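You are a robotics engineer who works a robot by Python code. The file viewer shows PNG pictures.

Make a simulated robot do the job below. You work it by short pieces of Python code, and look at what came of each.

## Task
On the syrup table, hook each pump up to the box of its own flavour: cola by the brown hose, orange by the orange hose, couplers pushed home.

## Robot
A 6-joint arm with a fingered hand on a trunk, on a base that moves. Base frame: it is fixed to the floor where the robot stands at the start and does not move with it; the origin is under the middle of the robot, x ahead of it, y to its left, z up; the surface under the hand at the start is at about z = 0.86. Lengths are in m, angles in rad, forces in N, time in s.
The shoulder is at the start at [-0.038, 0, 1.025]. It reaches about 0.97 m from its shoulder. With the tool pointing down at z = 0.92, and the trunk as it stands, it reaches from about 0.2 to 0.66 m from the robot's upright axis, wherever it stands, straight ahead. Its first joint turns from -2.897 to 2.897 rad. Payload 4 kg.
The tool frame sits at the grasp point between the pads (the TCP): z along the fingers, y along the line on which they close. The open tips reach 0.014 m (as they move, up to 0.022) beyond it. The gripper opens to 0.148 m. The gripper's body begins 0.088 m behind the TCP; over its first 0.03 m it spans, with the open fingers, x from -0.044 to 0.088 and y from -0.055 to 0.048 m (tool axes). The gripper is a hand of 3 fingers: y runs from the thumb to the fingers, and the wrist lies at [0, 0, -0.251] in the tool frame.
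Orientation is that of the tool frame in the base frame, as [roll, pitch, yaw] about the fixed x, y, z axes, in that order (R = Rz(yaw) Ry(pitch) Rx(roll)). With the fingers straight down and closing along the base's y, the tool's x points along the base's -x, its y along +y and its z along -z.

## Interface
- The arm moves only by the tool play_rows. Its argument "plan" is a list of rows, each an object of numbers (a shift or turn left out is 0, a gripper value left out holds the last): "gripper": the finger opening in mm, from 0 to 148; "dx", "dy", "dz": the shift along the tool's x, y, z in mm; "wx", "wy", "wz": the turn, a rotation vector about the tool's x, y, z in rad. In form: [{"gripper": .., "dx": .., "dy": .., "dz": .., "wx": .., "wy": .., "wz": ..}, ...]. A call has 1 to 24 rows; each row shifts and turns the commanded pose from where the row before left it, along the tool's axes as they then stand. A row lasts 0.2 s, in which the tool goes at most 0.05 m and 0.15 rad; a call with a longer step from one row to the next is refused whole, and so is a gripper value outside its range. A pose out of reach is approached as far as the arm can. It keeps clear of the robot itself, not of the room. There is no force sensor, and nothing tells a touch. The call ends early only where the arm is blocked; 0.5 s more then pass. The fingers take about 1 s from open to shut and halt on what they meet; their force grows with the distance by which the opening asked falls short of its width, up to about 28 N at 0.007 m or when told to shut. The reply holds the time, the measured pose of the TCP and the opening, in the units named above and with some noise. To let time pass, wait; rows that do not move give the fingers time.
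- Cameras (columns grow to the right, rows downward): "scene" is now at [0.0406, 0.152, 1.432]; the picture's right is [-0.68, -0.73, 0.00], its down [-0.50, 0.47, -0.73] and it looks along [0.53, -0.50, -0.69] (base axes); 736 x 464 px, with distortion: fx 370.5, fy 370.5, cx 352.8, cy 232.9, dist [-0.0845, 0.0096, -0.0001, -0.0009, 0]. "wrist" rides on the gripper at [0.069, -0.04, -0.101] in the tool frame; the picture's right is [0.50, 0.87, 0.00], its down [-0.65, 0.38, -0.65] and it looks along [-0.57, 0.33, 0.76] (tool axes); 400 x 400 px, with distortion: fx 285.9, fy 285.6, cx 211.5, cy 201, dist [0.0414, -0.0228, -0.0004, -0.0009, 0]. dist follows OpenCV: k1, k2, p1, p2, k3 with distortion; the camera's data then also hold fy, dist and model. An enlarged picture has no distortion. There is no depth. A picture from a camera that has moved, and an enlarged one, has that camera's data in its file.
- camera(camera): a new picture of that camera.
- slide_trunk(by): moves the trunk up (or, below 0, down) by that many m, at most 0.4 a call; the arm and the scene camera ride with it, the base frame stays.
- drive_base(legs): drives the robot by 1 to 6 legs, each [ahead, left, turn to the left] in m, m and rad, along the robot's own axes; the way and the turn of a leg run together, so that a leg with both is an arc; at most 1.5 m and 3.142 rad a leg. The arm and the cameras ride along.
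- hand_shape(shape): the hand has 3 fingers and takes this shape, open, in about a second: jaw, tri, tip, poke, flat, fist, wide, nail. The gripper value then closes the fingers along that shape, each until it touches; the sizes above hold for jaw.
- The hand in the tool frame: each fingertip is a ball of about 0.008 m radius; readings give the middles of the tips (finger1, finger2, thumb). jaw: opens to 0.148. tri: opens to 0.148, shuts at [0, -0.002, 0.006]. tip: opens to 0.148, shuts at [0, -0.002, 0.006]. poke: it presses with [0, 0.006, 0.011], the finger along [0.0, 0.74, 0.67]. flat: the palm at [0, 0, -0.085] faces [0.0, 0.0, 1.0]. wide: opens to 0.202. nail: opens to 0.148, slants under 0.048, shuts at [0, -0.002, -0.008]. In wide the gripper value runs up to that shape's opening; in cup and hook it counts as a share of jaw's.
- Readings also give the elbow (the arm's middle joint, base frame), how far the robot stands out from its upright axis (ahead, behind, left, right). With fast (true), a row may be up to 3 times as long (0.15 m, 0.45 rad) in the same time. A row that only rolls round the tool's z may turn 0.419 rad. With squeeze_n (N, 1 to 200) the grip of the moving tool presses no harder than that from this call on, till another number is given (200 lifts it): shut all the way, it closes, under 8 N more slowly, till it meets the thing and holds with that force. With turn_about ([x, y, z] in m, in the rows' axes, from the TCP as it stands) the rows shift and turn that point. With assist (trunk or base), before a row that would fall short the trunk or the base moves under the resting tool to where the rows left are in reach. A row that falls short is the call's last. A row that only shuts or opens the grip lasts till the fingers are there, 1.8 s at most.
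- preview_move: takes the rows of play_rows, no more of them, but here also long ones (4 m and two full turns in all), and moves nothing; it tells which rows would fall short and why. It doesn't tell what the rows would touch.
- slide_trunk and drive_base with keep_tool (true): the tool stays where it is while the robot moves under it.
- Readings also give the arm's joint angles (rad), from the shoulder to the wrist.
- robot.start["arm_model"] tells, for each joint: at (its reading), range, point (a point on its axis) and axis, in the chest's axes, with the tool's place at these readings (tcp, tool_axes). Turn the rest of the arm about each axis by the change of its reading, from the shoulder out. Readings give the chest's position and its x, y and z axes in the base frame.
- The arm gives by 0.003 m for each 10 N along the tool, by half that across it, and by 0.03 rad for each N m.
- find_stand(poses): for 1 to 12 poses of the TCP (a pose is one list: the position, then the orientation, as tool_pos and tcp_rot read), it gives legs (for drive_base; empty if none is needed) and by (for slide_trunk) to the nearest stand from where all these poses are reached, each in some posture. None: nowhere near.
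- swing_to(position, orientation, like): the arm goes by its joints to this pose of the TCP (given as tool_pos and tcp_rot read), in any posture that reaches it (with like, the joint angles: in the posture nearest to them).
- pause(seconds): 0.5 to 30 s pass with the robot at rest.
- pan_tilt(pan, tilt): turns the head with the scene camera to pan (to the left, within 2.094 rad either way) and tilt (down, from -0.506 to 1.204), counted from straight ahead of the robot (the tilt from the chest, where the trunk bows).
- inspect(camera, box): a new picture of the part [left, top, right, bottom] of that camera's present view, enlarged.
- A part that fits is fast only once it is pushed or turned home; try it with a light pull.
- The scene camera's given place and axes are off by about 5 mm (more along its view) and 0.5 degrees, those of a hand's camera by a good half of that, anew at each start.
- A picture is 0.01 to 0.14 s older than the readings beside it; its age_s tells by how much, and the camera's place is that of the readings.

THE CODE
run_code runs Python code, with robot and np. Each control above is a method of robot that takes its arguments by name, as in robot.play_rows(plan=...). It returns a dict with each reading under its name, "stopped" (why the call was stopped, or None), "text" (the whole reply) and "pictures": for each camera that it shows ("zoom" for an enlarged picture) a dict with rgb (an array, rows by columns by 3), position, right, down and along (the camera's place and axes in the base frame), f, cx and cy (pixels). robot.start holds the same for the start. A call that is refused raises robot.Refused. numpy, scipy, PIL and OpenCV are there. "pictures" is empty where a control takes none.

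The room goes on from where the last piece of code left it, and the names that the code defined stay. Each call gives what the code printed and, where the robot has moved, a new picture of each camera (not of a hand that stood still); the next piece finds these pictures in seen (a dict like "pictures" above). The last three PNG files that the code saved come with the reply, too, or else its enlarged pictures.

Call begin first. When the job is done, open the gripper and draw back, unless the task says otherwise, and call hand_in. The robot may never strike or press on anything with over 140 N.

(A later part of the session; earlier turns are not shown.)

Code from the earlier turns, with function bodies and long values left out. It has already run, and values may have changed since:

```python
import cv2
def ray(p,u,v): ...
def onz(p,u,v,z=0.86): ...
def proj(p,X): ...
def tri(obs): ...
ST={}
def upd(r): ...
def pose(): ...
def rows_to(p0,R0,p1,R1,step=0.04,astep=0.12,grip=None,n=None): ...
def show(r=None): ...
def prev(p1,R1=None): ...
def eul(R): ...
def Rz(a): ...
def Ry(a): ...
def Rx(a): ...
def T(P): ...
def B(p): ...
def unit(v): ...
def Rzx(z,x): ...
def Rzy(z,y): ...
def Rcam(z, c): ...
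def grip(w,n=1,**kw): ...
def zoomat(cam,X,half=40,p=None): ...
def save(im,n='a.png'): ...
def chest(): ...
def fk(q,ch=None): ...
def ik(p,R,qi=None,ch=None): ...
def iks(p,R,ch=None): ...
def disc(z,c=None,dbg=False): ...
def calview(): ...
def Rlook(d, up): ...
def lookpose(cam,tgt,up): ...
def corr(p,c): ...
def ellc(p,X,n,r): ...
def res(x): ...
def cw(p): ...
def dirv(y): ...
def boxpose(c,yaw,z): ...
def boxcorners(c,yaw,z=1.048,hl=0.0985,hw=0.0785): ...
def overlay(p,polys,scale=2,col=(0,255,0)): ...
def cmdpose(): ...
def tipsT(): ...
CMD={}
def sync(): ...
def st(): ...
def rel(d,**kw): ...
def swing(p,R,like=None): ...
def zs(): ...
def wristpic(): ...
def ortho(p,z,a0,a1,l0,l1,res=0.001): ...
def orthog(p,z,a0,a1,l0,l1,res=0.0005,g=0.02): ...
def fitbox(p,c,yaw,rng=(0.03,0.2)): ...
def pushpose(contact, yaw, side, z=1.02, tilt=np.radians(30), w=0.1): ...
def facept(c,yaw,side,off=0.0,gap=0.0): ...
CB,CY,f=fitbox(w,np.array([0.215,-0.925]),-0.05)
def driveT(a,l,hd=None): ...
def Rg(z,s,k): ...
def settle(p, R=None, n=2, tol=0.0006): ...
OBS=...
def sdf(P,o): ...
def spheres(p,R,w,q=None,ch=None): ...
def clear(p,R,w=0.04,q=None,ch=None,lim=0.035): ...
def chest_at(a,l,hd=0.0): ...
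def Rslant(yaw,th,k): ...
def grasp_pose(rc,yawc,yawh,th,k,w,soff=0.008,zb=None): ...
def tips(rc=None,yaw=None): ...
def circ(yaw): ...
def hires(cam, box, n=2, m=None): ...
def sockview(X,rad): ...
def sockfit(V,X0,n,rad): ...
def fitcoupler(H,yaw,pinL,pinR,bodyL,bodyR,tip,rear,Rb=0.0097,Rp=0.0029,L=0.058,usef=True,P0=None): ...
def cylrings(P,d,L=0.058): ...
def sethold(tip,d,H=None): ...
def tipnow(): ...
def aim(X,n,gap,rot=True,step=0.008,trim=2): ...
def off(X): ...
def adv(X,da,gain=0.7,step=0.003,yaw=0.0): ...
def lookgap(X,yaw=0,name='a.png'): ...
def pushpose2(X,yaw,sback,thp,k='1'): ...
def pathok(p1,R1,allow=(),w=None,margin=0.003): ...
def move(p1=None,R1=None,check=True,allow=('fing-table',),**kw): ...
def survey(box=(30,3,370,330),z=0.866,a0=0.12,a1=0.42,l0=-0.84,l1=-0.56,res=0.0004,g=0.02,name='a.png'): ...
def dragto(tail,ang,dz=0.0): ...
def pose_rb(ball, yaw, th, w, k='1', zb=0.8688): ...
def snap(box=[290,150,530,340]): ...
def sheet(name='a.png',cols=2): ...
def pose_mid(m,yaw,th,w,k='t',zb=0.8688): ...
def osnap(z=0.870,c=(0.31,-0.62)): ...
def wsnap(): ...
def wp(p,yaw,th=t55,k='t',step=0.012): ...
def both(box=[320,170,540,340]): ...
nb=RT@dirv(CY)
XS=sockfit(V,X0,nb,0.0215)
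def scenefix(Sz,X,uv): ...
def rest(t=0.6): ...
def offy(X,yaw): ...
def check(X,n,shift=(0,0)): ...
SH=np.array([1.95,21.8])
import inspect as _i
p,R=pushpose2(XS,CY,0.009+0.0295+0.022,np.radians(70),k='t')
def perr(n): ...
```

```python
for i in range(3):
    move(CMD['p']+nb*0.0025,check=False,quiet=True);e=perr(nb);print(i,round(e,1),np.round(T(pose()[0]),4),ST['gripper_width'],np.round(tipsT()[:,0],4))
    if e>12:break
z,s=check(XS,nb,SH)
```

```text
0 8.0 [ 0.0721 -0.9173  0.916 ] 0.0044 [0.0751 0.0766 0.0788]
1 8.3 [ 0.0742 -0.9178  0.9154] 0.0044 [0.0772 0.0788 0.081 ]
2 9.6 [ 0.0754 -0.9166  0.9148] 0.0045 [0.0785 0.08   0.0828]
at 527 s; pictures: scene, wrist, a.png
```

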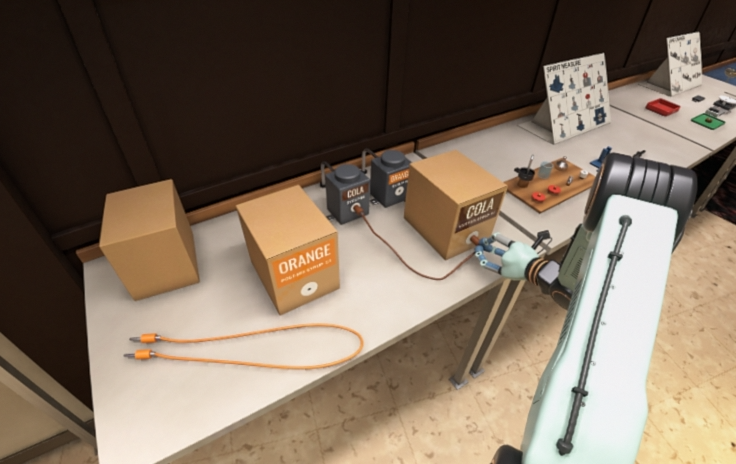

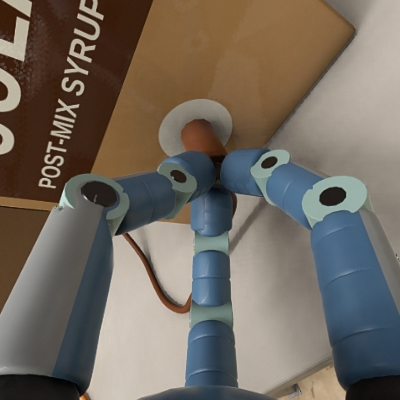

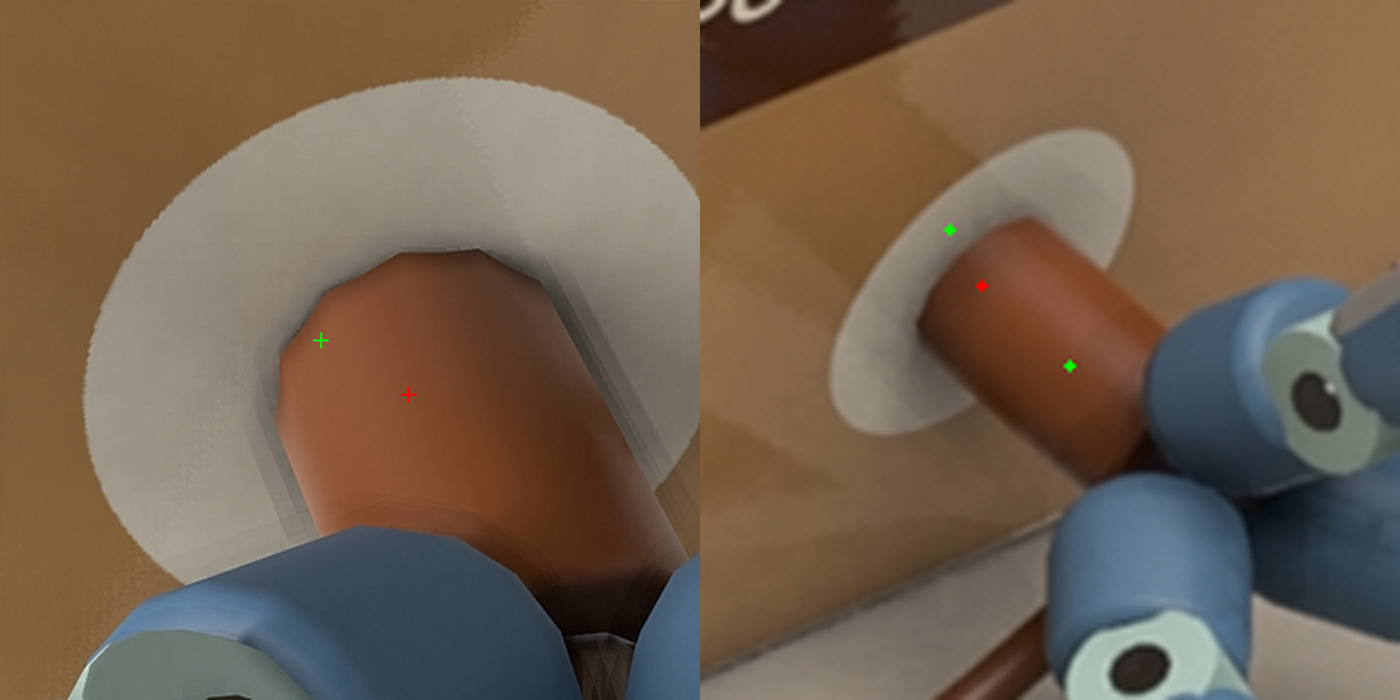

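```python
for i in range(2):
    move(CMD['p']+nb*0.002,check=False,quiet=True);e=perr(nb);print(i,round(e,1),np.round(T(pose()[0]),4),ST['gripper_width'],np.round(tipsT()[:,0],4))
    if e>12:break
move(CMD['p']-nb*(e/1000),check=False,quiet=True);st()
grip(20);move(CMD['p']-nb*0.006,check=False,quiet=True);grip(34)
move(CMD['p']-CMD['R'][:,2]*0.04,check=False,quiet=True,step=0.01);st()
z,s=check(XS,nb,SH)
```

```text
0 11.2 [ 0.0759 -0.9167  0.9151] 0.0046 [0.0789 0.0791 0.0833]
1 12.0 [ 0.077  -0.9177  0.9168] 0.0048 [0.0791 0.0803 0.0829]
t 528.6 T [ 0.0742 -0.9176  0.9149] err mm [-2.8  0.1  2.1] rerr [ 0.001 -0.002  0.004] w 0.004 q [ 1.12  1.01  0.    1.75 -1.19 -1.15 -2.77]
t 532.9 T [ 0.0335 -0.9159  0.9257] err mm [ 0.  -0.  -0.8] rerr [0.    0.004 0.005] w 0.0345 q [ 1.19  0.96  0.    1.84 -1.25 -1.18 -2.8 ]
at 533 s; pictures: scene, wrist, a.png
```

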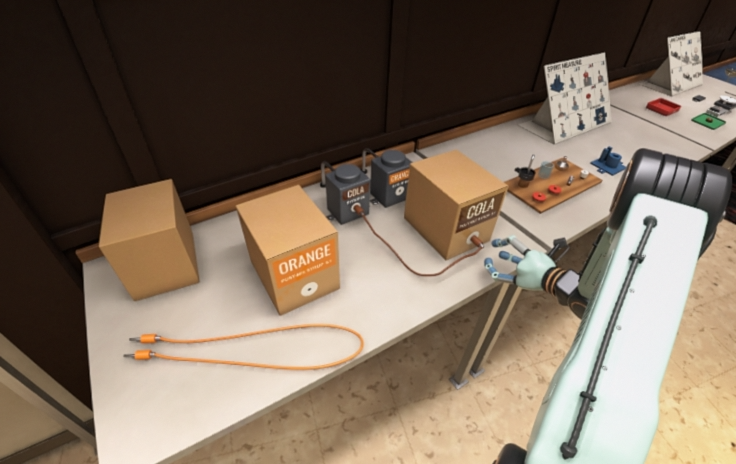

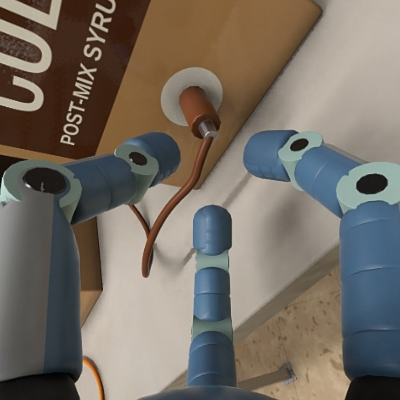

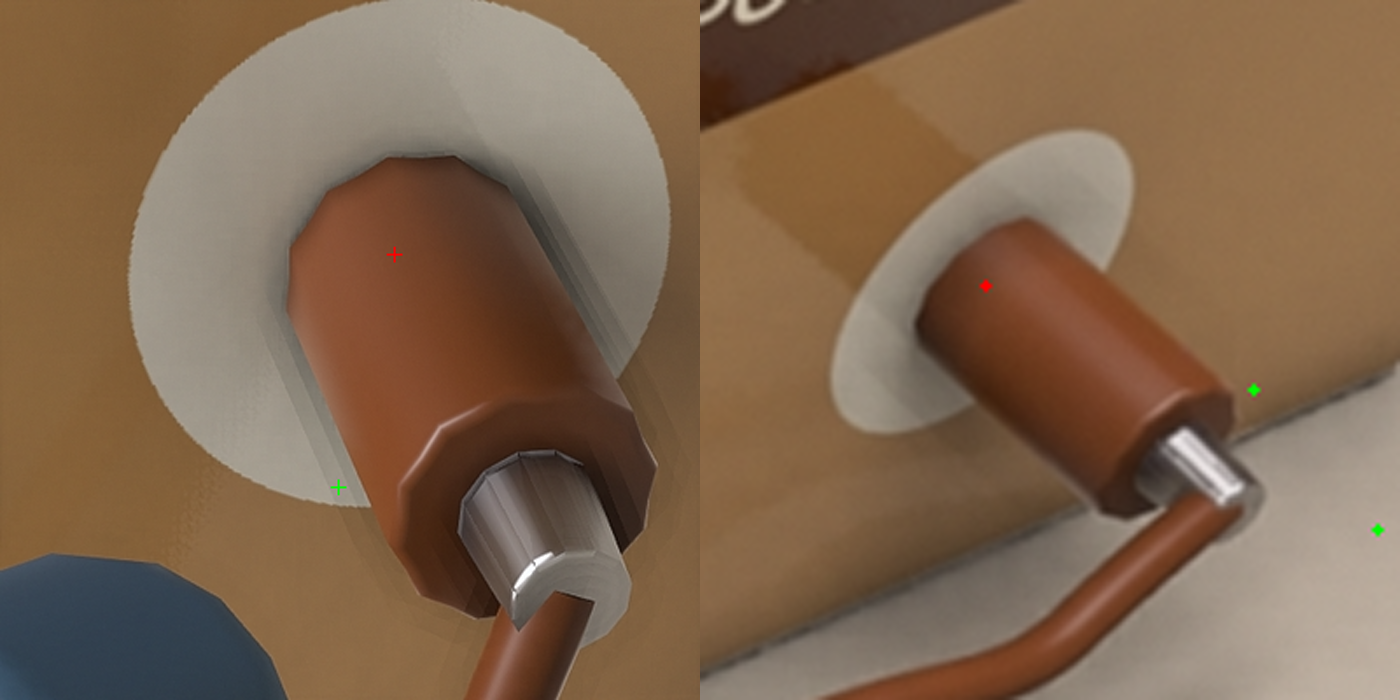

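```python
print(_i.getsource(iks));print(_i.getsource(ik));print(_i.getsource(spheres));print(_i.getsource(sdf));print(OBS)
rel([-0.03,0,0.10],step=0.02)
r=robot.camera(camera='scene');p=r['pictures']['scene']
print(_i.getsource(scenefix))
print(fitbox(scenefix(p),CB,CY))
for c in [CB,np.array([0.218,-0.80]),np.array([0.218,-0.69])]:
    pp,RR=pushpose(facept(c,CY,-1,0,0.0),CY,-1)
    print(T(pp),iks(pp,RR))
```

```text
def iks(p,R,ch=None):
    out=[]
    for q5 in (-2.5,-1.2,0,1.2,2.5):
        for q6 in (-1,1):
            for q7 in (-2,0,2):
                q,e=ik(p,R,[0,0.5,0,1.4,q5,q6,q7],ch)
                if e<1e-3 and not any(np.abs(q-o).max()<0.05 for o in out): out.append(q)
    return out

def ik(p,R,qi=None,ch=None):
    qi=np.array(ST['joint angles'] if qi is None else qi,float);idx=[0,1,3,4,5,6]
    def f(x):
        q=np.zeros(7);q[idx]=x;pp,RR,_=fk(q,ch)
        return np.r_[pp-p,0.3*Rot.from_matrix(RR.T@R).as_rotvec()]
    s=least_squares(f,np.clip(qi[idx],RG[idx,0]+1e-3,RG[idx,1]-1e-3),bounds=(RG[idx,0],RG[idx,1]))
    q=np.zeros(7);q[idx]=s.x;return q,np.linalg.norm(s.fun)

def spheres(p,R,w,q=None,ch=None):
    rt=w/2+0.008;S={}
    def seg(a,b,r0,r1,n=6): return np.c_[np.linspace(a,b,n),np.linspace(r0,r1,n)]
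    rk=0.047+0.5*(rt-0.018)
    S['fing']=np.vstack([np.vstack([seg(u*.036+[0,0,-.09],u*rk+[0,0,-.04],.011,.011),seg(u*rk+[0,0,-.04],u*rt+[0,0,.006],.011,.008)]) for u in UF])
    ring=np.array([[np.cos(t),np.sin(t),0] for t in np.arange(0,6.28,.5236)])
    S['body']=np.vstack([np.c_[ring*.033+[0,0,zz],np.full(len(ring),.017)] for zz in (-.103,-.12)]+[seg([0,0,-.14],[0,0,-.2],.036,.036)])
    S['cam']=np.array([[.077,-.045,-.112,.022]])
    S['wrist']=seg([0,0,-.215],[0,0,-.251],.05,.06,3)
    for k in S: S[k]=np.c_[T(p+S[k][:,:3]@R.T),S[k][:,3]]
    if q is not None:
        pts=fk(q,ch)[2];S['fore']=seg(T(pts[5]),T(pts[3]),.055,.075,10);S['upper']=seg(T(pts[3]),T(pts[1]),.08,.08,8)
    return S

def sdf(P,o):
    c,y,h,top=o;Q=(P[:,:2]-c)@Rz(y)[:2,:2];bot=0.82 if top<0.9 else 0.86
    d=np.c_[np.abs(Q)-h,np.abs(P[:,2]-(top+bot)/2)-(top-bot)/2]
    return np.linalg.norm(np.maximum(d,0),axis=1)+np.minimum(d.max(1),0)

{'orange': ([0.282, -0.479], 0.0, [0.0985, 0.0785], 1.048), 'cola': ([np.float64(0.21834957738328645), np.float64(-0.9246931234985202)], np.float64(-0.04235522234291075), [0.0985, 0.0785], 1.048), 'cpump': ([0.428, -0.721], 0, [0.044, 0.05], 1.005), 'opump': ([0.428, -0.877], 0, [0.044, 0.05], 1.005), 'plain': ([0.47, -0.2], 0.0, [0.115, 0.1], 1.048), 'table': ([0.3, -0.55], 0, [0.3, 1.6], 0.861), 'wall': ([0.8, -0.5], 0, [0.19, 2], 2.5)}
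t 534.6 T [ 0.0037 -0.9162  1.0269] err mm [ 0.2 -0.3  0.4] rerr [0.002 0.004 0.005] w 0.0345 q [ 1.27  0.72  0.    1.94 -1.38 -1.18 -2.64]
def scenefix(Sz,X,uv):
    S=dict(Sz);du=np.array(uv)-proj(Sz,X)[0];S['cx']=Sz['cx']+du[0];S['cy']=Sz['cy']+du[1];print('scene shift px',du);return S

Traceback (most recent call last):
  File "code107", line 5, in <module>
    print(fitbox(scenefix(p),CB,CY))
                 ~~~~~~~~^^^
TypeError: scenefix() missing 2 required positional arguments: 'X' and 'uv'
at 535 s; pictures: scene, wrist
```

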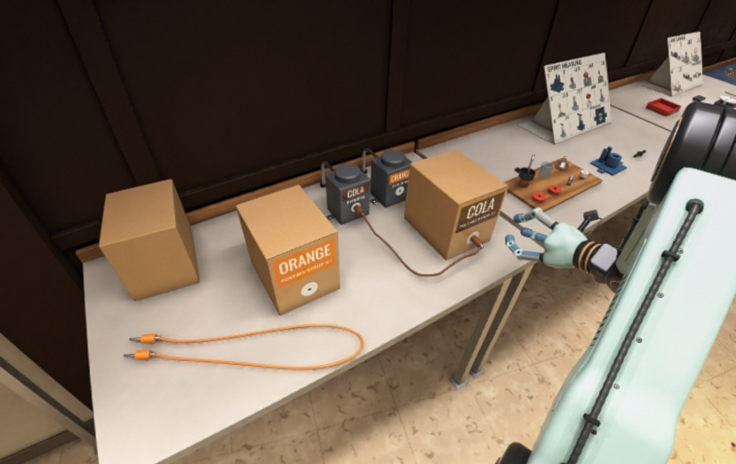

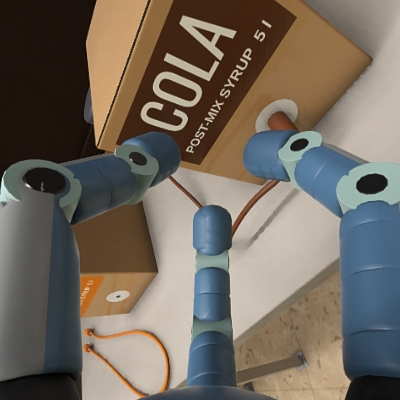

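```python
print(fitbox(seen['scene'],CB,CY), fitbox(seen['scene'],np.array([0.282,-0.479]),0))
for ba,bl in [(-0.359,-0.462),(-0.30,-0.65),(-0.25,-0.75),(-0.25,-0.85),(-0.30,-0.85)]:
    ch=chest_at(ba,bl);print('base',ba,bl)
    for c in [CB,np.array([0.218,-0.80]),np.array([0.218,-0.69])]:
        pp,RR=pushpose(facept(c,CY,-1,0,0.0),CY,-1)
        print('  ',T(pp),[np.round(q,2).tolist() for q in iks(pp,RR,ch)])
```

```text
(array([ 0.1994, -0.9129]), np.float64(-0.0427893832229755), np.float64(-20.107807159423828)) (array([ 0.2769, -0.477 ]), np.float64(-0.009392787483806564), np.float64(-21.789695739746094))
base -0.359 -0.462
   [ 0.2156 -0.989   1.0397] []
   [ 0.2153 -0.8643  1.0397] []
   [ 0.2153 -0.7543  1.0397] [[0.63, 1.26, 0.0, 0.21, -2.64, -1.88, -2.08], [0.63, 1.26, 0.0, 0.21, 0.51, 1.88, 1.06]]
base -0.3 -0.65
   [ 0.2156 -0.989   1.0397] [[0.73, 1.06, 0.0, 0.64, -2.68, -1.73, -2.28], [0.73, 1.06, 0.0, 0.64, 0.46, 1.73, 0.86]]
   [ 0.2153 -0.8643  1.0397] [[0.58, 0.75, 0.0, 1.23, -2.64, -1.41, -2.28], [0.58, 0.75, 0.0, 1.23, 0.5, 1.41, 0.86]]
   [ 0.2153 -0.7543  1.0397] [[0.42, 0.6, 0.0, 1.49, -2.59, -1.23, -2.21], [0.42, 0.6, 0.0, 1.49, 0.55, 1.23, 0.93]]
base -0.25 -0.75
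   [ 0.2156 -0.989   1.0397] [[0.67, 0.68, 0.0, 1.37, -2.66, -1.38, -2.38], [0.67, 0.68, 0.0, 1.37, 0.48, 1.38, 0.76]]
   [ 0.2153 -0.8643  1.0397] [[0.48, 0.51, 0.0, 1.67, -2.59, -1.19, -2.3], [0.48, 0.51, 0.0, 1.67, 0.56, 1.19, 0.84]]
   [ 0.2153 -0.7543  1.0397] [[0.27, 0.42, 0.0, 1.82, -2.51, -1.04, -2.19], [0.27, 0.42, 0.0, 1.82, 0.63, 1.04, 0.95]]
base -0.25 -0.85
   [ 0.2156 -0.989   1.0397] [[0.52, 0.54, 0.0, 1.62, -2.6, -1.22, -2.32], [0.52, 0.54, 0.0, 1.62, 0.54, 1.22, 0.82]]
   [ 0.2153 -0.8643  1.0397] [[0.29, 0.42, 0.0, 1.81, -2.52, -1.06, -2.2], [0.29, 0.42, 0.0, 1.81, 0.62, 1.06, 0.94]]
   [ 0.2153 -0.7543  1.0397] [[0.06, 0.38, 0.0, 1.89, -2.46, -0.93, -2.05], [0.06, 0.38, 0.0, 1.89, 0.68, 0.93, 1.09]]
base -0.3 -0.85
   [ 0.2156 -0.989   1.0397] [[0.47, 0.64, 0.0, 1.42, -2.61, -1.28, -2.24], [0.47, 0.64, 0.0, 1.42, 0.54, 1.28, 0.9]]
   [ 0.2153 -0.8643  1.0397] [[0.26, 0.53, 0.0, 1.62, -2.54, -1.11, -2.13], [0.26, 0.53, 0.0, 1.62, 0.6, 1.11, 1.02]]
   [ 0.2153 -0.7543  1.0397] [[0.06, 0.48, 0.0, 1.69, -2.49, -0.99, -1.98], [0.06, 0.48, 0.0, 1.69, 0.65, 0.99, 1.16]]
at 535 s; pictures: none, as the robot has not moved
```

```python
move(B([0.0,-0.88,1.22]),step=0.03)
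driveT(-0.29,-0.72)
pp,RR=pushpose(facept(CB,CY,-1,0,0.03),CY,-1,z=1.15)
qs=iks(pp,RR);print(np.round(qs,2));st()
print([clear(pp,RR,0.1,q) for q in qs])
```

```text
t 536.4 T [-0.0007 -0.8805  1.2206] err mm [-0.7 -0.5  0.6] rerr [0.    0.004 0.005] w 0.0345 q [ 1.29  0.27  0.    1.99 -1.57 -1.15 -2.21]
None [-0.2908 -0.7237  0.    ] 0.006000000000000005
[[ 0.72  0.83  0.    0.71 -2.66 -1.85 -2.19]
 [ 0.72  0.83  0.    0.71  0.48  1.85  0.96]]
t 539.1 T [ 0.0687 -1.1426  1.2186] err mm [0. 0. 0.] rerr [0. 0. 0.] w 0.0345 q [ 1.29  0.27  0.    1.99 -1.57 -1.15 -2.21]
[[], []]
at 539 s; pictures: scene, wrist
```

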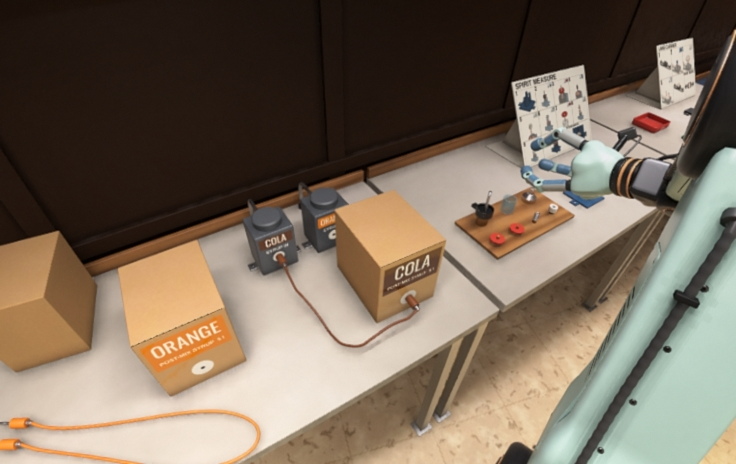

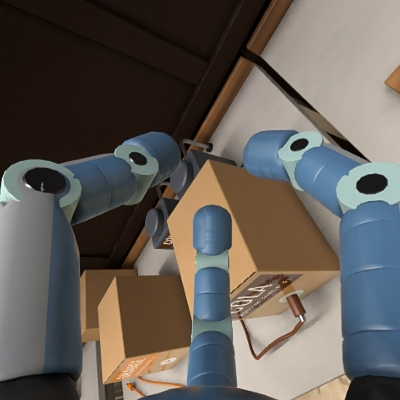

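```python
pp,RR=pushpose(facept(CB,CY,-1,0,0.03),CY,-1,z=1.15)
move(pp,RR,step=0.03,astep=0.1,grip=100)
w=wristpic();print(fitbox(w,CB,CY));print(np.round(tipsT(),4))
save(orthog(w,1.048,0.05,0.40,-1.1,-0.75,0.0006,0.05),'a.png')
```

```text
t 543.2 T [ 0.2139 -1.0186  1.1699] err mm [-0.5  0.4  0.2] rerr [-0.004  0.002 -0.003] w 0.0982 q [ 0.72  0.83  0.    0.71 -2.66 -1.85 -2.18]
(array([ 0.22  , -0.9246]), np.float64(-0.048604950206280015), np.float64(-16.194551467895508))
[[ 0.2629 -1.0437  1.1501]
 [ 0.163  -1.039   1.1506]
 [ 0.217  -0.9648  1.1936]]
at 543 s; pictures: scene, wrist, a.png
```

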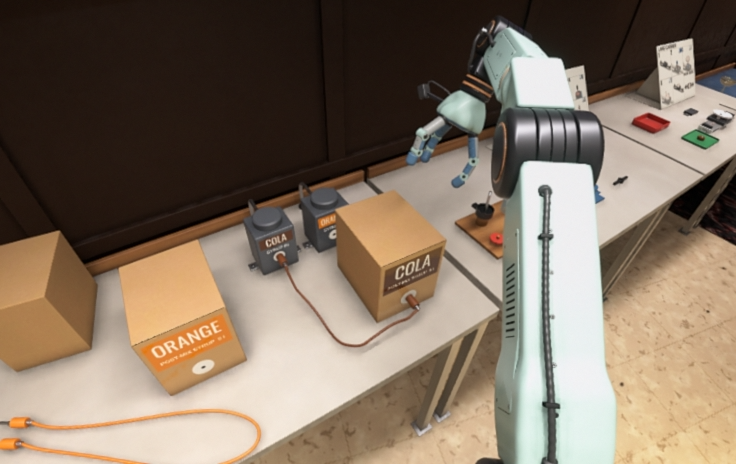

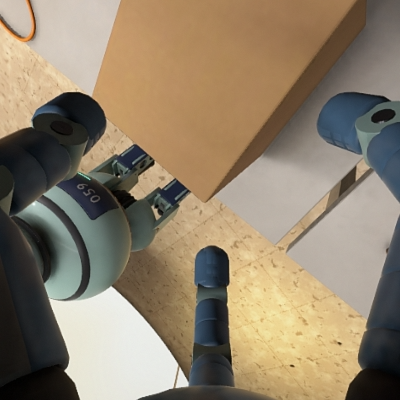

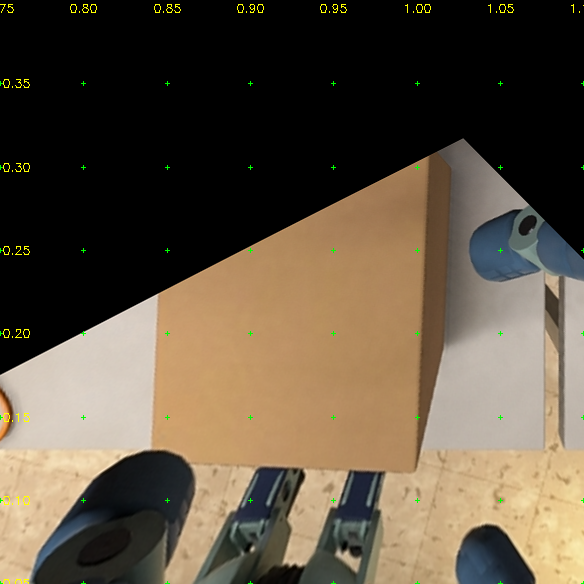

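```python
CB=np.array([0.220,-0.9246]);CY=-0.047
pp,RR=pushpose(facept(CB,CY,-1,0,0.012),CY,-1,z=1.02)
move(pp,RR,step=0.015)
print(np.round(tipsT(),4))
ims=[]
for c in ([0.220,-0.90],[0.220,-0.86],[0.220,-0.82]):
    pp,RR=pushpose(facept(np.array(c),CY,-1,0,0.0),CY,-1,z=1.02)
    move(pp,RR,step=0.006,check=False);print(np.round(tipsT(),4));snap([200,170,480,370])
sheet(ims) if False else save(np.hstack([cv2.resize(i,(560,400)) for i in ims]),'a.png')
```

```text
t 545.5 T [ 0.2163 -0.9999  1.042 ] err mm [-0.1  1.   2.3] rerr [-0.004  0.002  0.002] w 0.0982 q [ 0.68  0.84  0.    1.05 -2.67 -1.52 -2.31]
[[ 0.2653 -1.025   1.0222]
 [ 0.1654 -1.0203  1.0227]
 [ 0.2195 -0.9461  1.0657]]
t 547.4 T [ 0.2153 -0.9767  1.0438] err mm [ -1.6 -12.4   4.1] rerr [-0.035 -0.003 -0.001] w 0.1069 q [ 0.64  0.76  0.    1.18 -2.68 -1.43 -2.3 ]
[[ 0.2639 -1.012   1.0214]
 [ 0.1636 -1.0074  1.02  ]
 [ 0.2185 -0.9222  1.0658]]
t 549.4 T [ 0.2145 -0.9334  1.0405] err mm [-2.4 -9.1  0.8] rerr [-0.024  0.    -0.007] w 0.0985 q [ 0.59  0.7   0.    1.31 -2.66 -1.36 -2.28]
[[ 0.2644 -0.9574  1.023 ]
 [ 0.1633 -0.9504  1.0231]
 [ 0.2181 -0.8791  1.0631]]
t 551.3 T [ 0.2162 -0.8945  1.0395] err mm [ -0.8 -10.2  -0.2] rerr [-0.026  0.    -0.005] w 0.1002 q [ 0.53  0.64  0.    1.41 -2.64 -1.29 -2.26]
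[[ 0.2661 -0.9184  1.022 ]
 [ 0.1654 -0.9123  1.0213]
 [ 0.2197 -0.8401  1.062 ]]
at 551 s; pictures: scene, wrist, a.png
```

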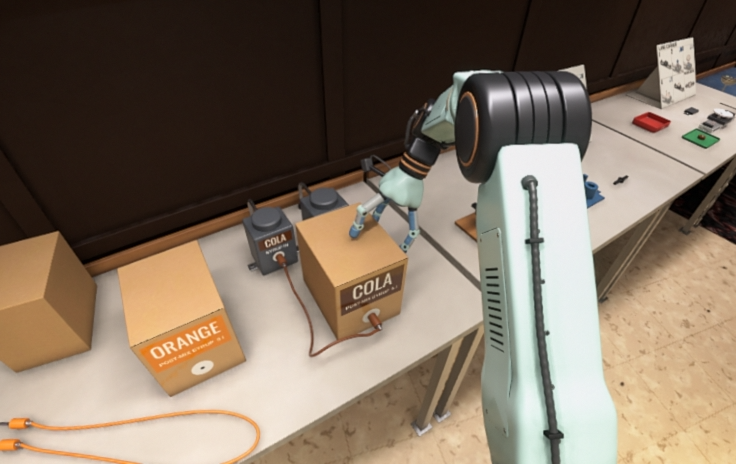

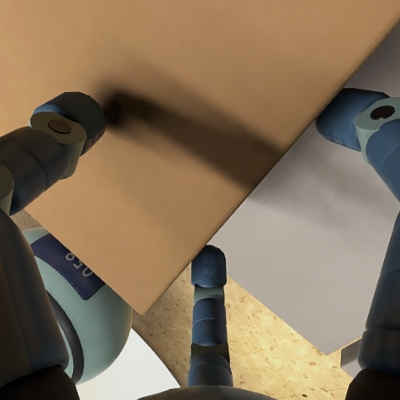

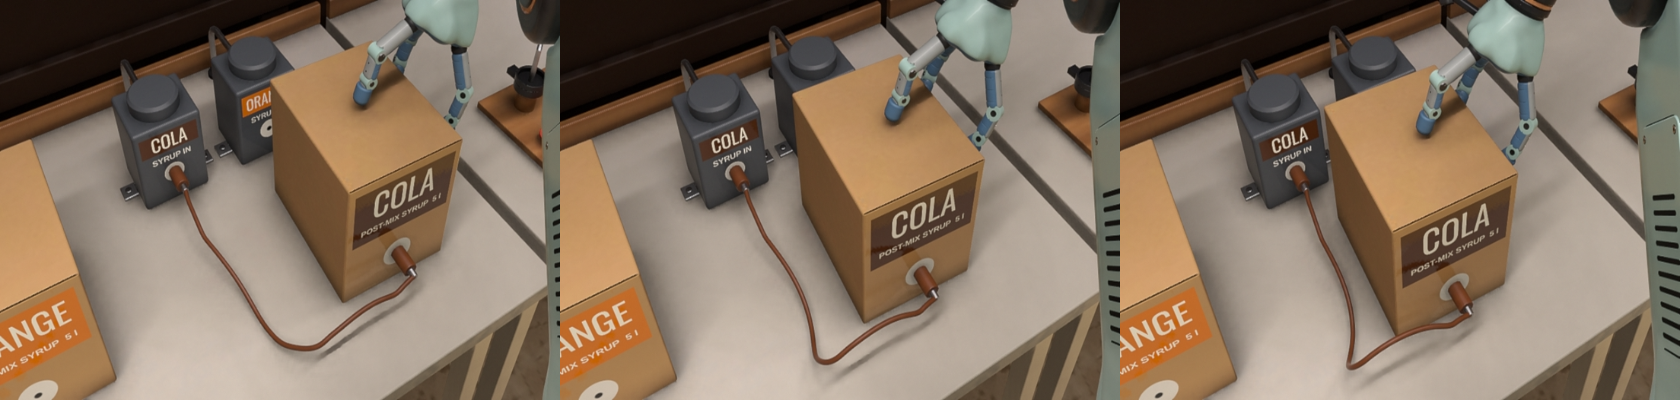

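```python
ims=[]
for c in ([0.220,-0.78],[0.220,-0.75],[0.220,-0.72]):
    pp,RR=pushpose(facept(np.array(c),CY,-1,0,0.0),CY,-1,z=1.02)
    move(pp,RR,step=0.005,check=False);print(np.round(tipsT(),4));snap([180,170,460,390])
save(np.hstack([cv2.resize(i,(560,440)) for i in ims]),'a.png')
print(fitbox(wristpic(),np.array([0.22,-0.73]),CY))
```

```text
t 553.4 T [ 0.2153 -0.8571  1.0414] err mm [ -1.6 -12.8   1.7] rerr [-0.031  0.002 -0.007] w 0.1014 q [ 0.47  0.59  0.    1.5  -2.62 -1.23 -2.22]
[[ 0.2641 -0.8841  1.022 ]
 [ 0.1625 -0.8783  1.0223]
 [ 0.219  -0.8026  1.0636]]
t 555.4 T [ 0.2152 -0.8243  1.039 ] err mm [ -1.8 -10.   -0.7] rerr [-0.025 -0.001 -0.009] w 0.0997 q [ 0.42  0.56  0.    1.56 -2.6  -1.19 -2.2 ]
[[ 0.2636 -0.8467  1.0214]
 [ 0.1636 -0.8407  1.0219]
 [ 0.2189 -0.77    1.0616]]
t 557.4 T [ 0.2166 -0.7965  1.041 ] err mm [ -0.3 -12.2   1.3] rerr [-0.025  0.001 -0.009] w 0.1002 q [ 0.37  0.54  0.    1.6  -2.58 -1.15 -2.17]
[[ 0.2665 -0.8209  1.0224]
 [ 0.1659 -0.8162  1.0219]
 [ 0.2204 -0.7422  1.0636]]
(array([ 0.2185, -0.7308]), np.float64(-0.03415255619142957), np.float64(-11.728174209594727))
at 557 s; pictures: scene, wrist, a.png
```

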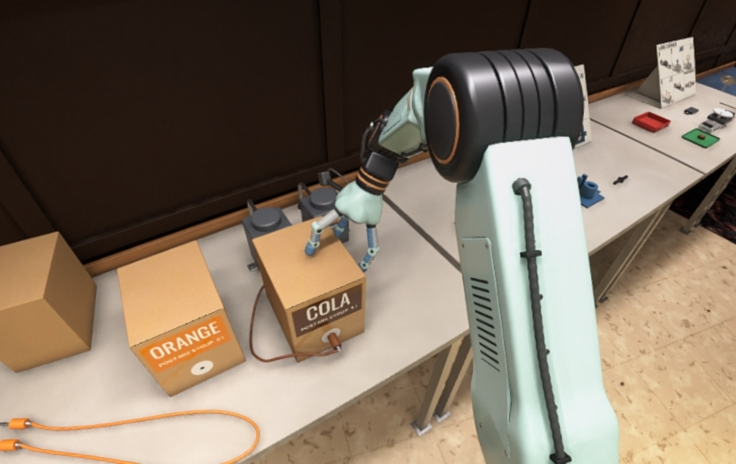

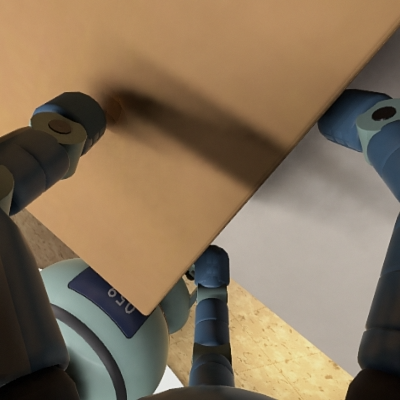

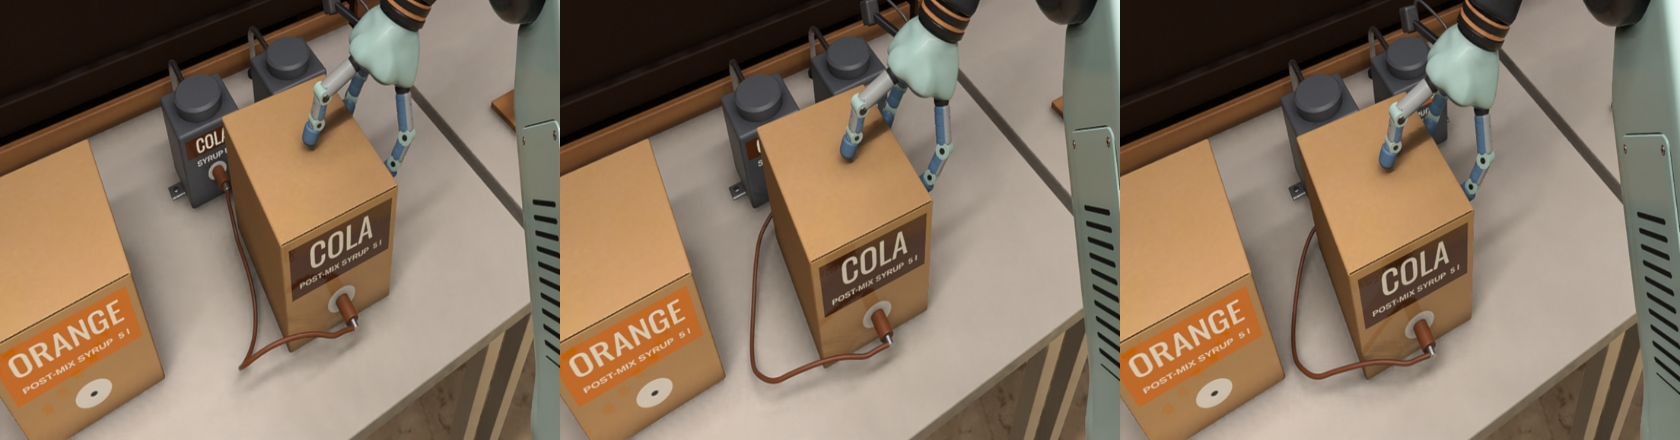

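```python
ims=[]
for c in ([0.222,-0.70],[0.224,-0.679]):
    pp,RR=pushpose(facept(np.array(c),CY,-1,0,0.0),CY,-1,z=1.02)
    move(pp,RR,step=0.004,check=False);print(np.round(tipsT(),4));snap([180,170,460,390])
rel([0,-0.03,0],check=False,step=0.008)
print(fitbox(wristpic(),np.array([0.22,-0.69]),CY))
rel([0,0,0.12],check=False,step=0.02);snap([180,170,460,390])
save(np.hstack([cv2.resize(i,(560,440)) for i in ims]),'a.png')
w=wristpic();print(fitbox(w,np.array([0.22,-0.69]),CY))
```

```text
t 559.1 T [ 0.2176 -0.776   1.0408] err mm [ -1.4 -11.7   1.1] rerr [-0.026 -0.004 -0.009] w 0.1001 q [ 0.33  0.52  0.    1.62 -2.57 -1.12 -2.15]
[[ 0.2655 -0.8015  1.0217]
 [ 0.166  -0.7955  1.0212]
 [ 0.2212 -0.7217  1.0633]]
t 560.8 T [ 0.2185 -0.76    1.0423] err mm [ -2.4 -16.6   2.6] rerr [-0.033  0.004 -0.008] w 0.101 q [ 0.3   0.51  0.    1.63 -2.58 -1.11 -2.11]
[[ 0.2678 -0.7859  1.0231]
 [ 0.1682 -0.7823  1.0215]
 [ 0.2223 -0.7055  1.0644]]
t 562.1 T [ 0.2196 -0.7751  1.0392] err mm [-1.4 -1.8 -0.5] rerr [-0.007  0.    -0.003] w 0.091 q [ 0.34  0.54  0.    1.6  -2.56 -1.14 -2.17]
(array([ 0.2205, -0.6972]), np.float64(-0.02566379212748188), np.float64(-10.823046684265137))
t 564.2 T [ 0.2179 -0.773   1.1589] err mm [-3.1  0.3 -0.8] rerr [-0.003 -0.003  0.001] w 0.0986 q [ 0.35  0.41  0.    1.46 -2.61 -1.39 -2.02]
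(array([ 0.2255, -0.6963]), np.float64(-0.05318050408498658), np.float64(-15.594691276550293))
at 564 s; pictures: scene, wrist, a.png
```

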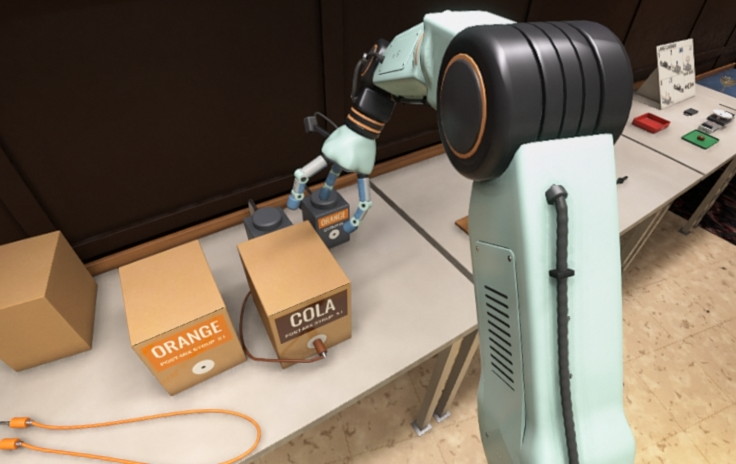

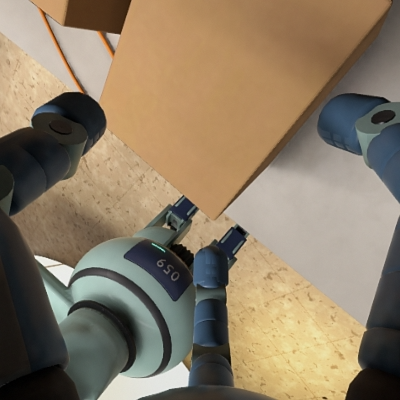

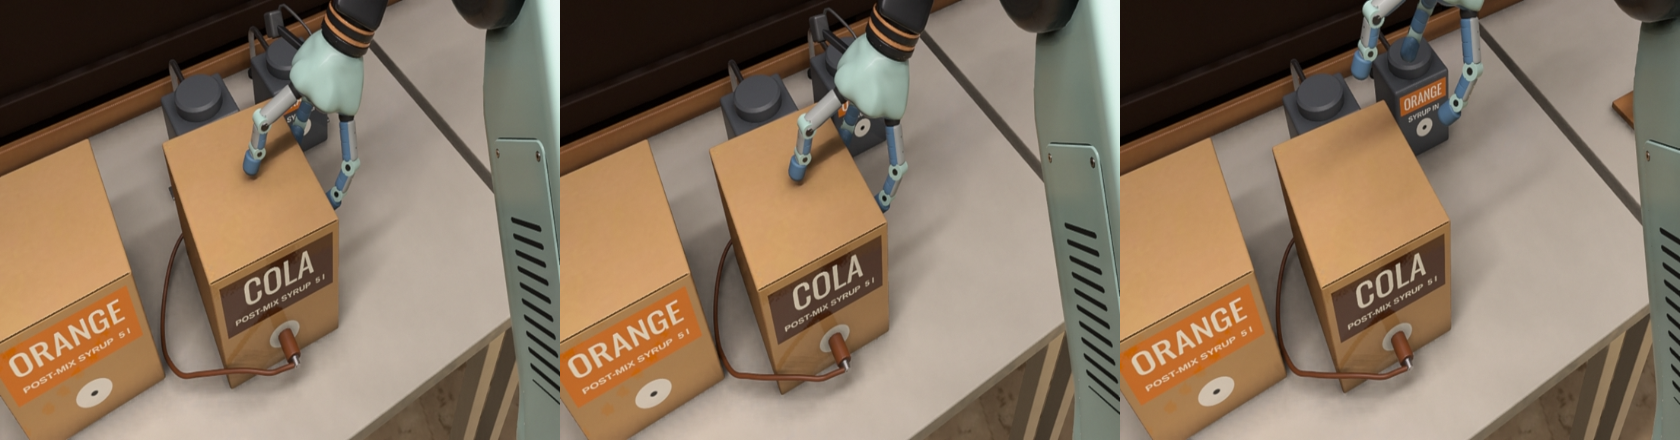

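```python
CB=np.array([0.223,-0.6965]);CY=-0.045
OBS['cola']=(list(CB),CY,[0.0985,0.0785],1.048)
for up in ([1,0,0],[0,1,0],[0,-1,0],[-1,0,0],[1,1,0],[1,-1,0]):
    pp,RR=lookpose([0.35,-0.70,1.26],[0.34,-0.68,0.9],up)
    q,e=ik(pp,RR);print(up,np.round(T(pp),3),np.round(q,2),round(e,4),clear(pp,RR,0.1,q))
```

```text
[1, 0, 0] [ 0.352 -0.693  1.132] [-0.    0.33  0.    1.75 -2.86 -0.28 -1.27] 0.0134 ['fing-cola 34']
[0, 1, 0] [ 0.347 -0.687  1.132] [ 0.22  0.85  0.    0.85 -2.38 -1.58 -2.91] 0.0 []
[0, -1, 0] [ 0.346 -0.699  1.131] [ 0.11  0.44  0.    1.52 -2.86 -0.81  0.13] 0.27 []
[-1, 0, 0] [ 0.341 -0.693  1.132] [-0.08  1.1   0.    0.28 -2.64 -2.01 -3.  ] 0.3187 []
[1, 1, 0] [ 0.351 -0.689  1.132] [ 0.18  0.47  0.    1.52 -2.24 -0.84 -2.53] 0.0 ['fing-cola 33']
[1, -1, 0] [ 0.35  -0.697  1.131] [ 0.06  0.32  0.    1.83 -2.86 -0.22 -0.72] 0.1557 []
at 564 s; pictures: none, as the robot has not moved
```

```python
pp,RR=lookpose([0.365,-0.69,1.26],[0.35,-0.68,0.9],[1,1,0])
move(pp,RR,step=0.03,astep=0.1,grip=120)
w=survey((3,3,397,397),z=0.91,a0=0.05,a1=0.45,l0=-0.95,l1=-0.5,res=0.0005,g=0.05)
z=cw(zoomat('wrist',B([0.35,-0.70,0.91]),60));save(cv2.resize(z['rgb'],None,fx=2,fy=2,interpolation=cv2.INTER_CUBIC),'b.png')
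```

```text
t 565.8 T [ 0.3619 -0.682   1.1307] err mm [-2.   0.4 -0.8] rerr [0.003 0.001 0.002] w 0.1178 q [ 0.16  0.5   0.    1.46 -2.31 -0.85 -2.45]
at 566 s; pictures: scene, wrist, a.png, b.png
```

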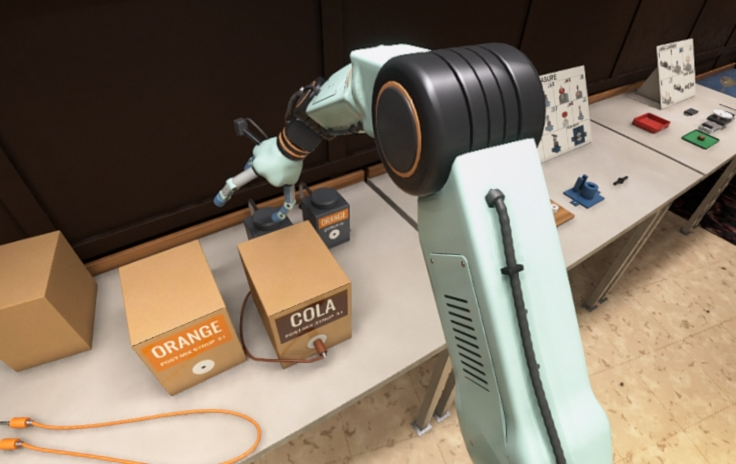

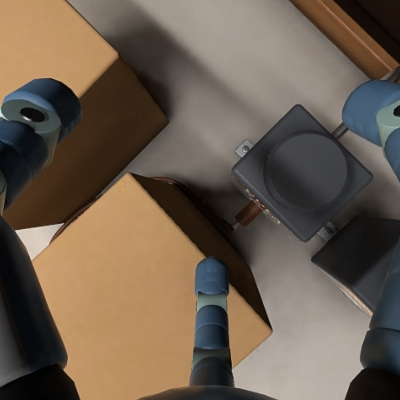

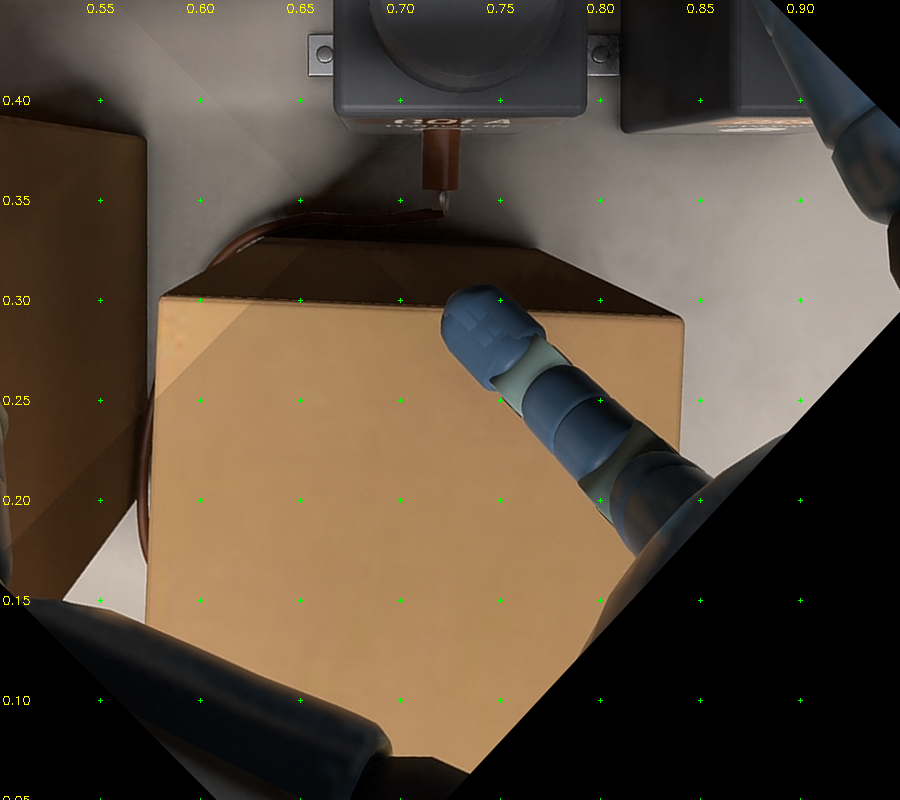

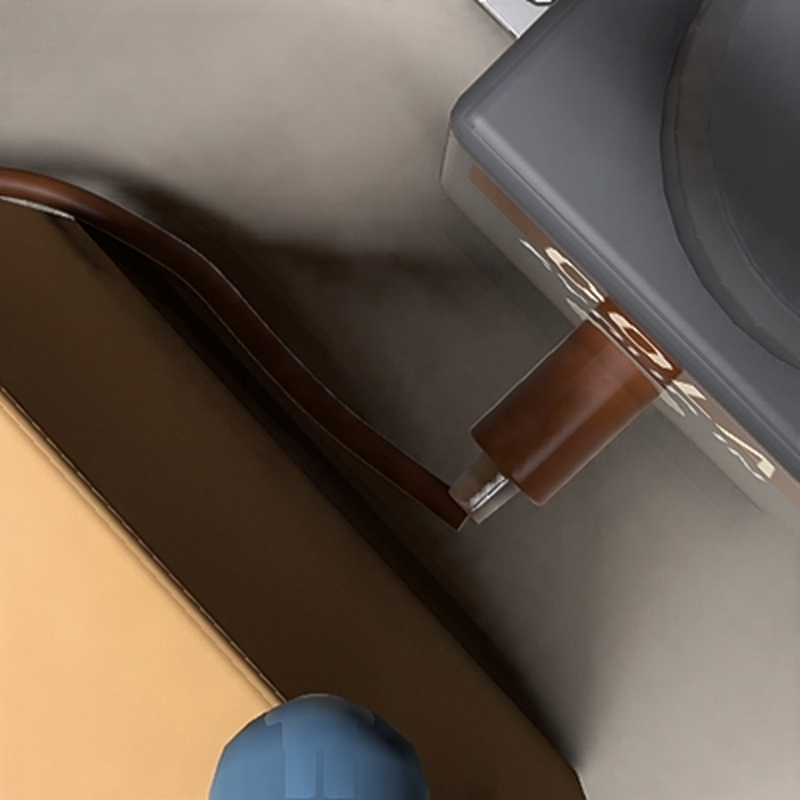

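```python
pp,RR=lookpose([0.15,-0.66,1.30],[0.2,-0.66,0.9],[1,1,0])
move(pp,RR,step=0.03,astep=0.1,grip=120)
driveT(-0.30,-0.30)
upd(robot.pan_tilt(pan=-0.1,tilt=0.85))
pp,RR=lookpose([0.17,-0.22,1.22],[0.19,-0.20,0.86],[1,1,0])
move(pp,RR,step=0.03,astep=0.1,grip=140)
w=survey((3,3,397,397),z=0.868,a0=-0.05,a1=0.40,l0=-0.50,l1=0.0,res=0.0005,g=0.05)
```

```text
t 567.7 T [ 0.169  -0.6554  1.1729] err mm [-1.2  0.6 -0.1] rerr [-0.004  0.    -0.004] w 0.1178 q [ 0.16 -0.08  0.    2.22 -1.99 -0.65 -2.89]
None [-0.301  -0.3026  0.    ] 0.007000000000000006
IK fail 3 4 [ 0.11  0.08  0.    2.22 -1.85 -0.6  -3.  ] 0.0064503954985584465
Traceback (most recent call last):
  File "code116", line 6, in <module>
    move(pp,RR,step=0.03,astep=0.1,grip=140)
    ~~~~^^^^^^^^^^^^^^^^^^^^^^^^^^^^^^^^^^^^
  File "code58", line 17, in move
    if check and not pathok(np.array(p1,float),R1,allow,kw.get('grip')): raise RuntimeError('path refused')
                                                                         ^^^^^^^^^^^^^^^^^^^^^^^^^^^^^^^^^^
RuntimeError: path refused
at 573 s; pictures: scene, wrist
```

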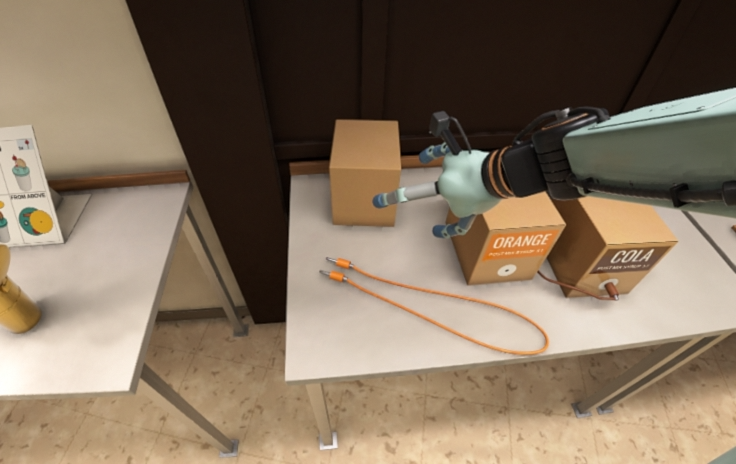

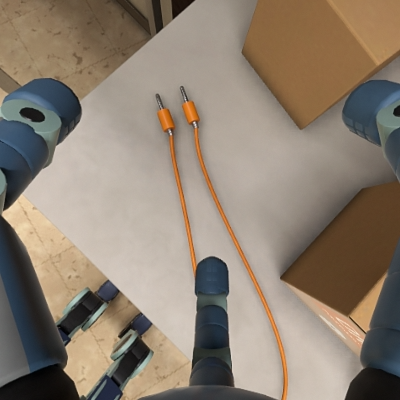

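```python
st()
w=survey((3,3,397,397),z=0.868,a0=-0.05,a1=0.45,l0=-0.55,l1=0.02,res=0.0006,g=0.05)
z=cw(hires('wrist',[130,70,230,170],2));save(orthog(z,0.870,0.17,0.33,-0.22,-0.06,0.0002,0.02),'b.png')
save(orthog(seen['scene'],0.865,-0.1,0.6,-0.9,0.05,0.001,0.05),'c.png')
```

```text
t 573.4 T [ 0.1608 -0.2354  1.1724] err mm [-0.3  0.2  0. ] rerr [0. 0. 0.] w 0.1178 q [ 0.16 -0.08  0.    2.22 -1.99 -0.65 -2.89]
at 573 s; pictures: a.png, b.png, c.png
```

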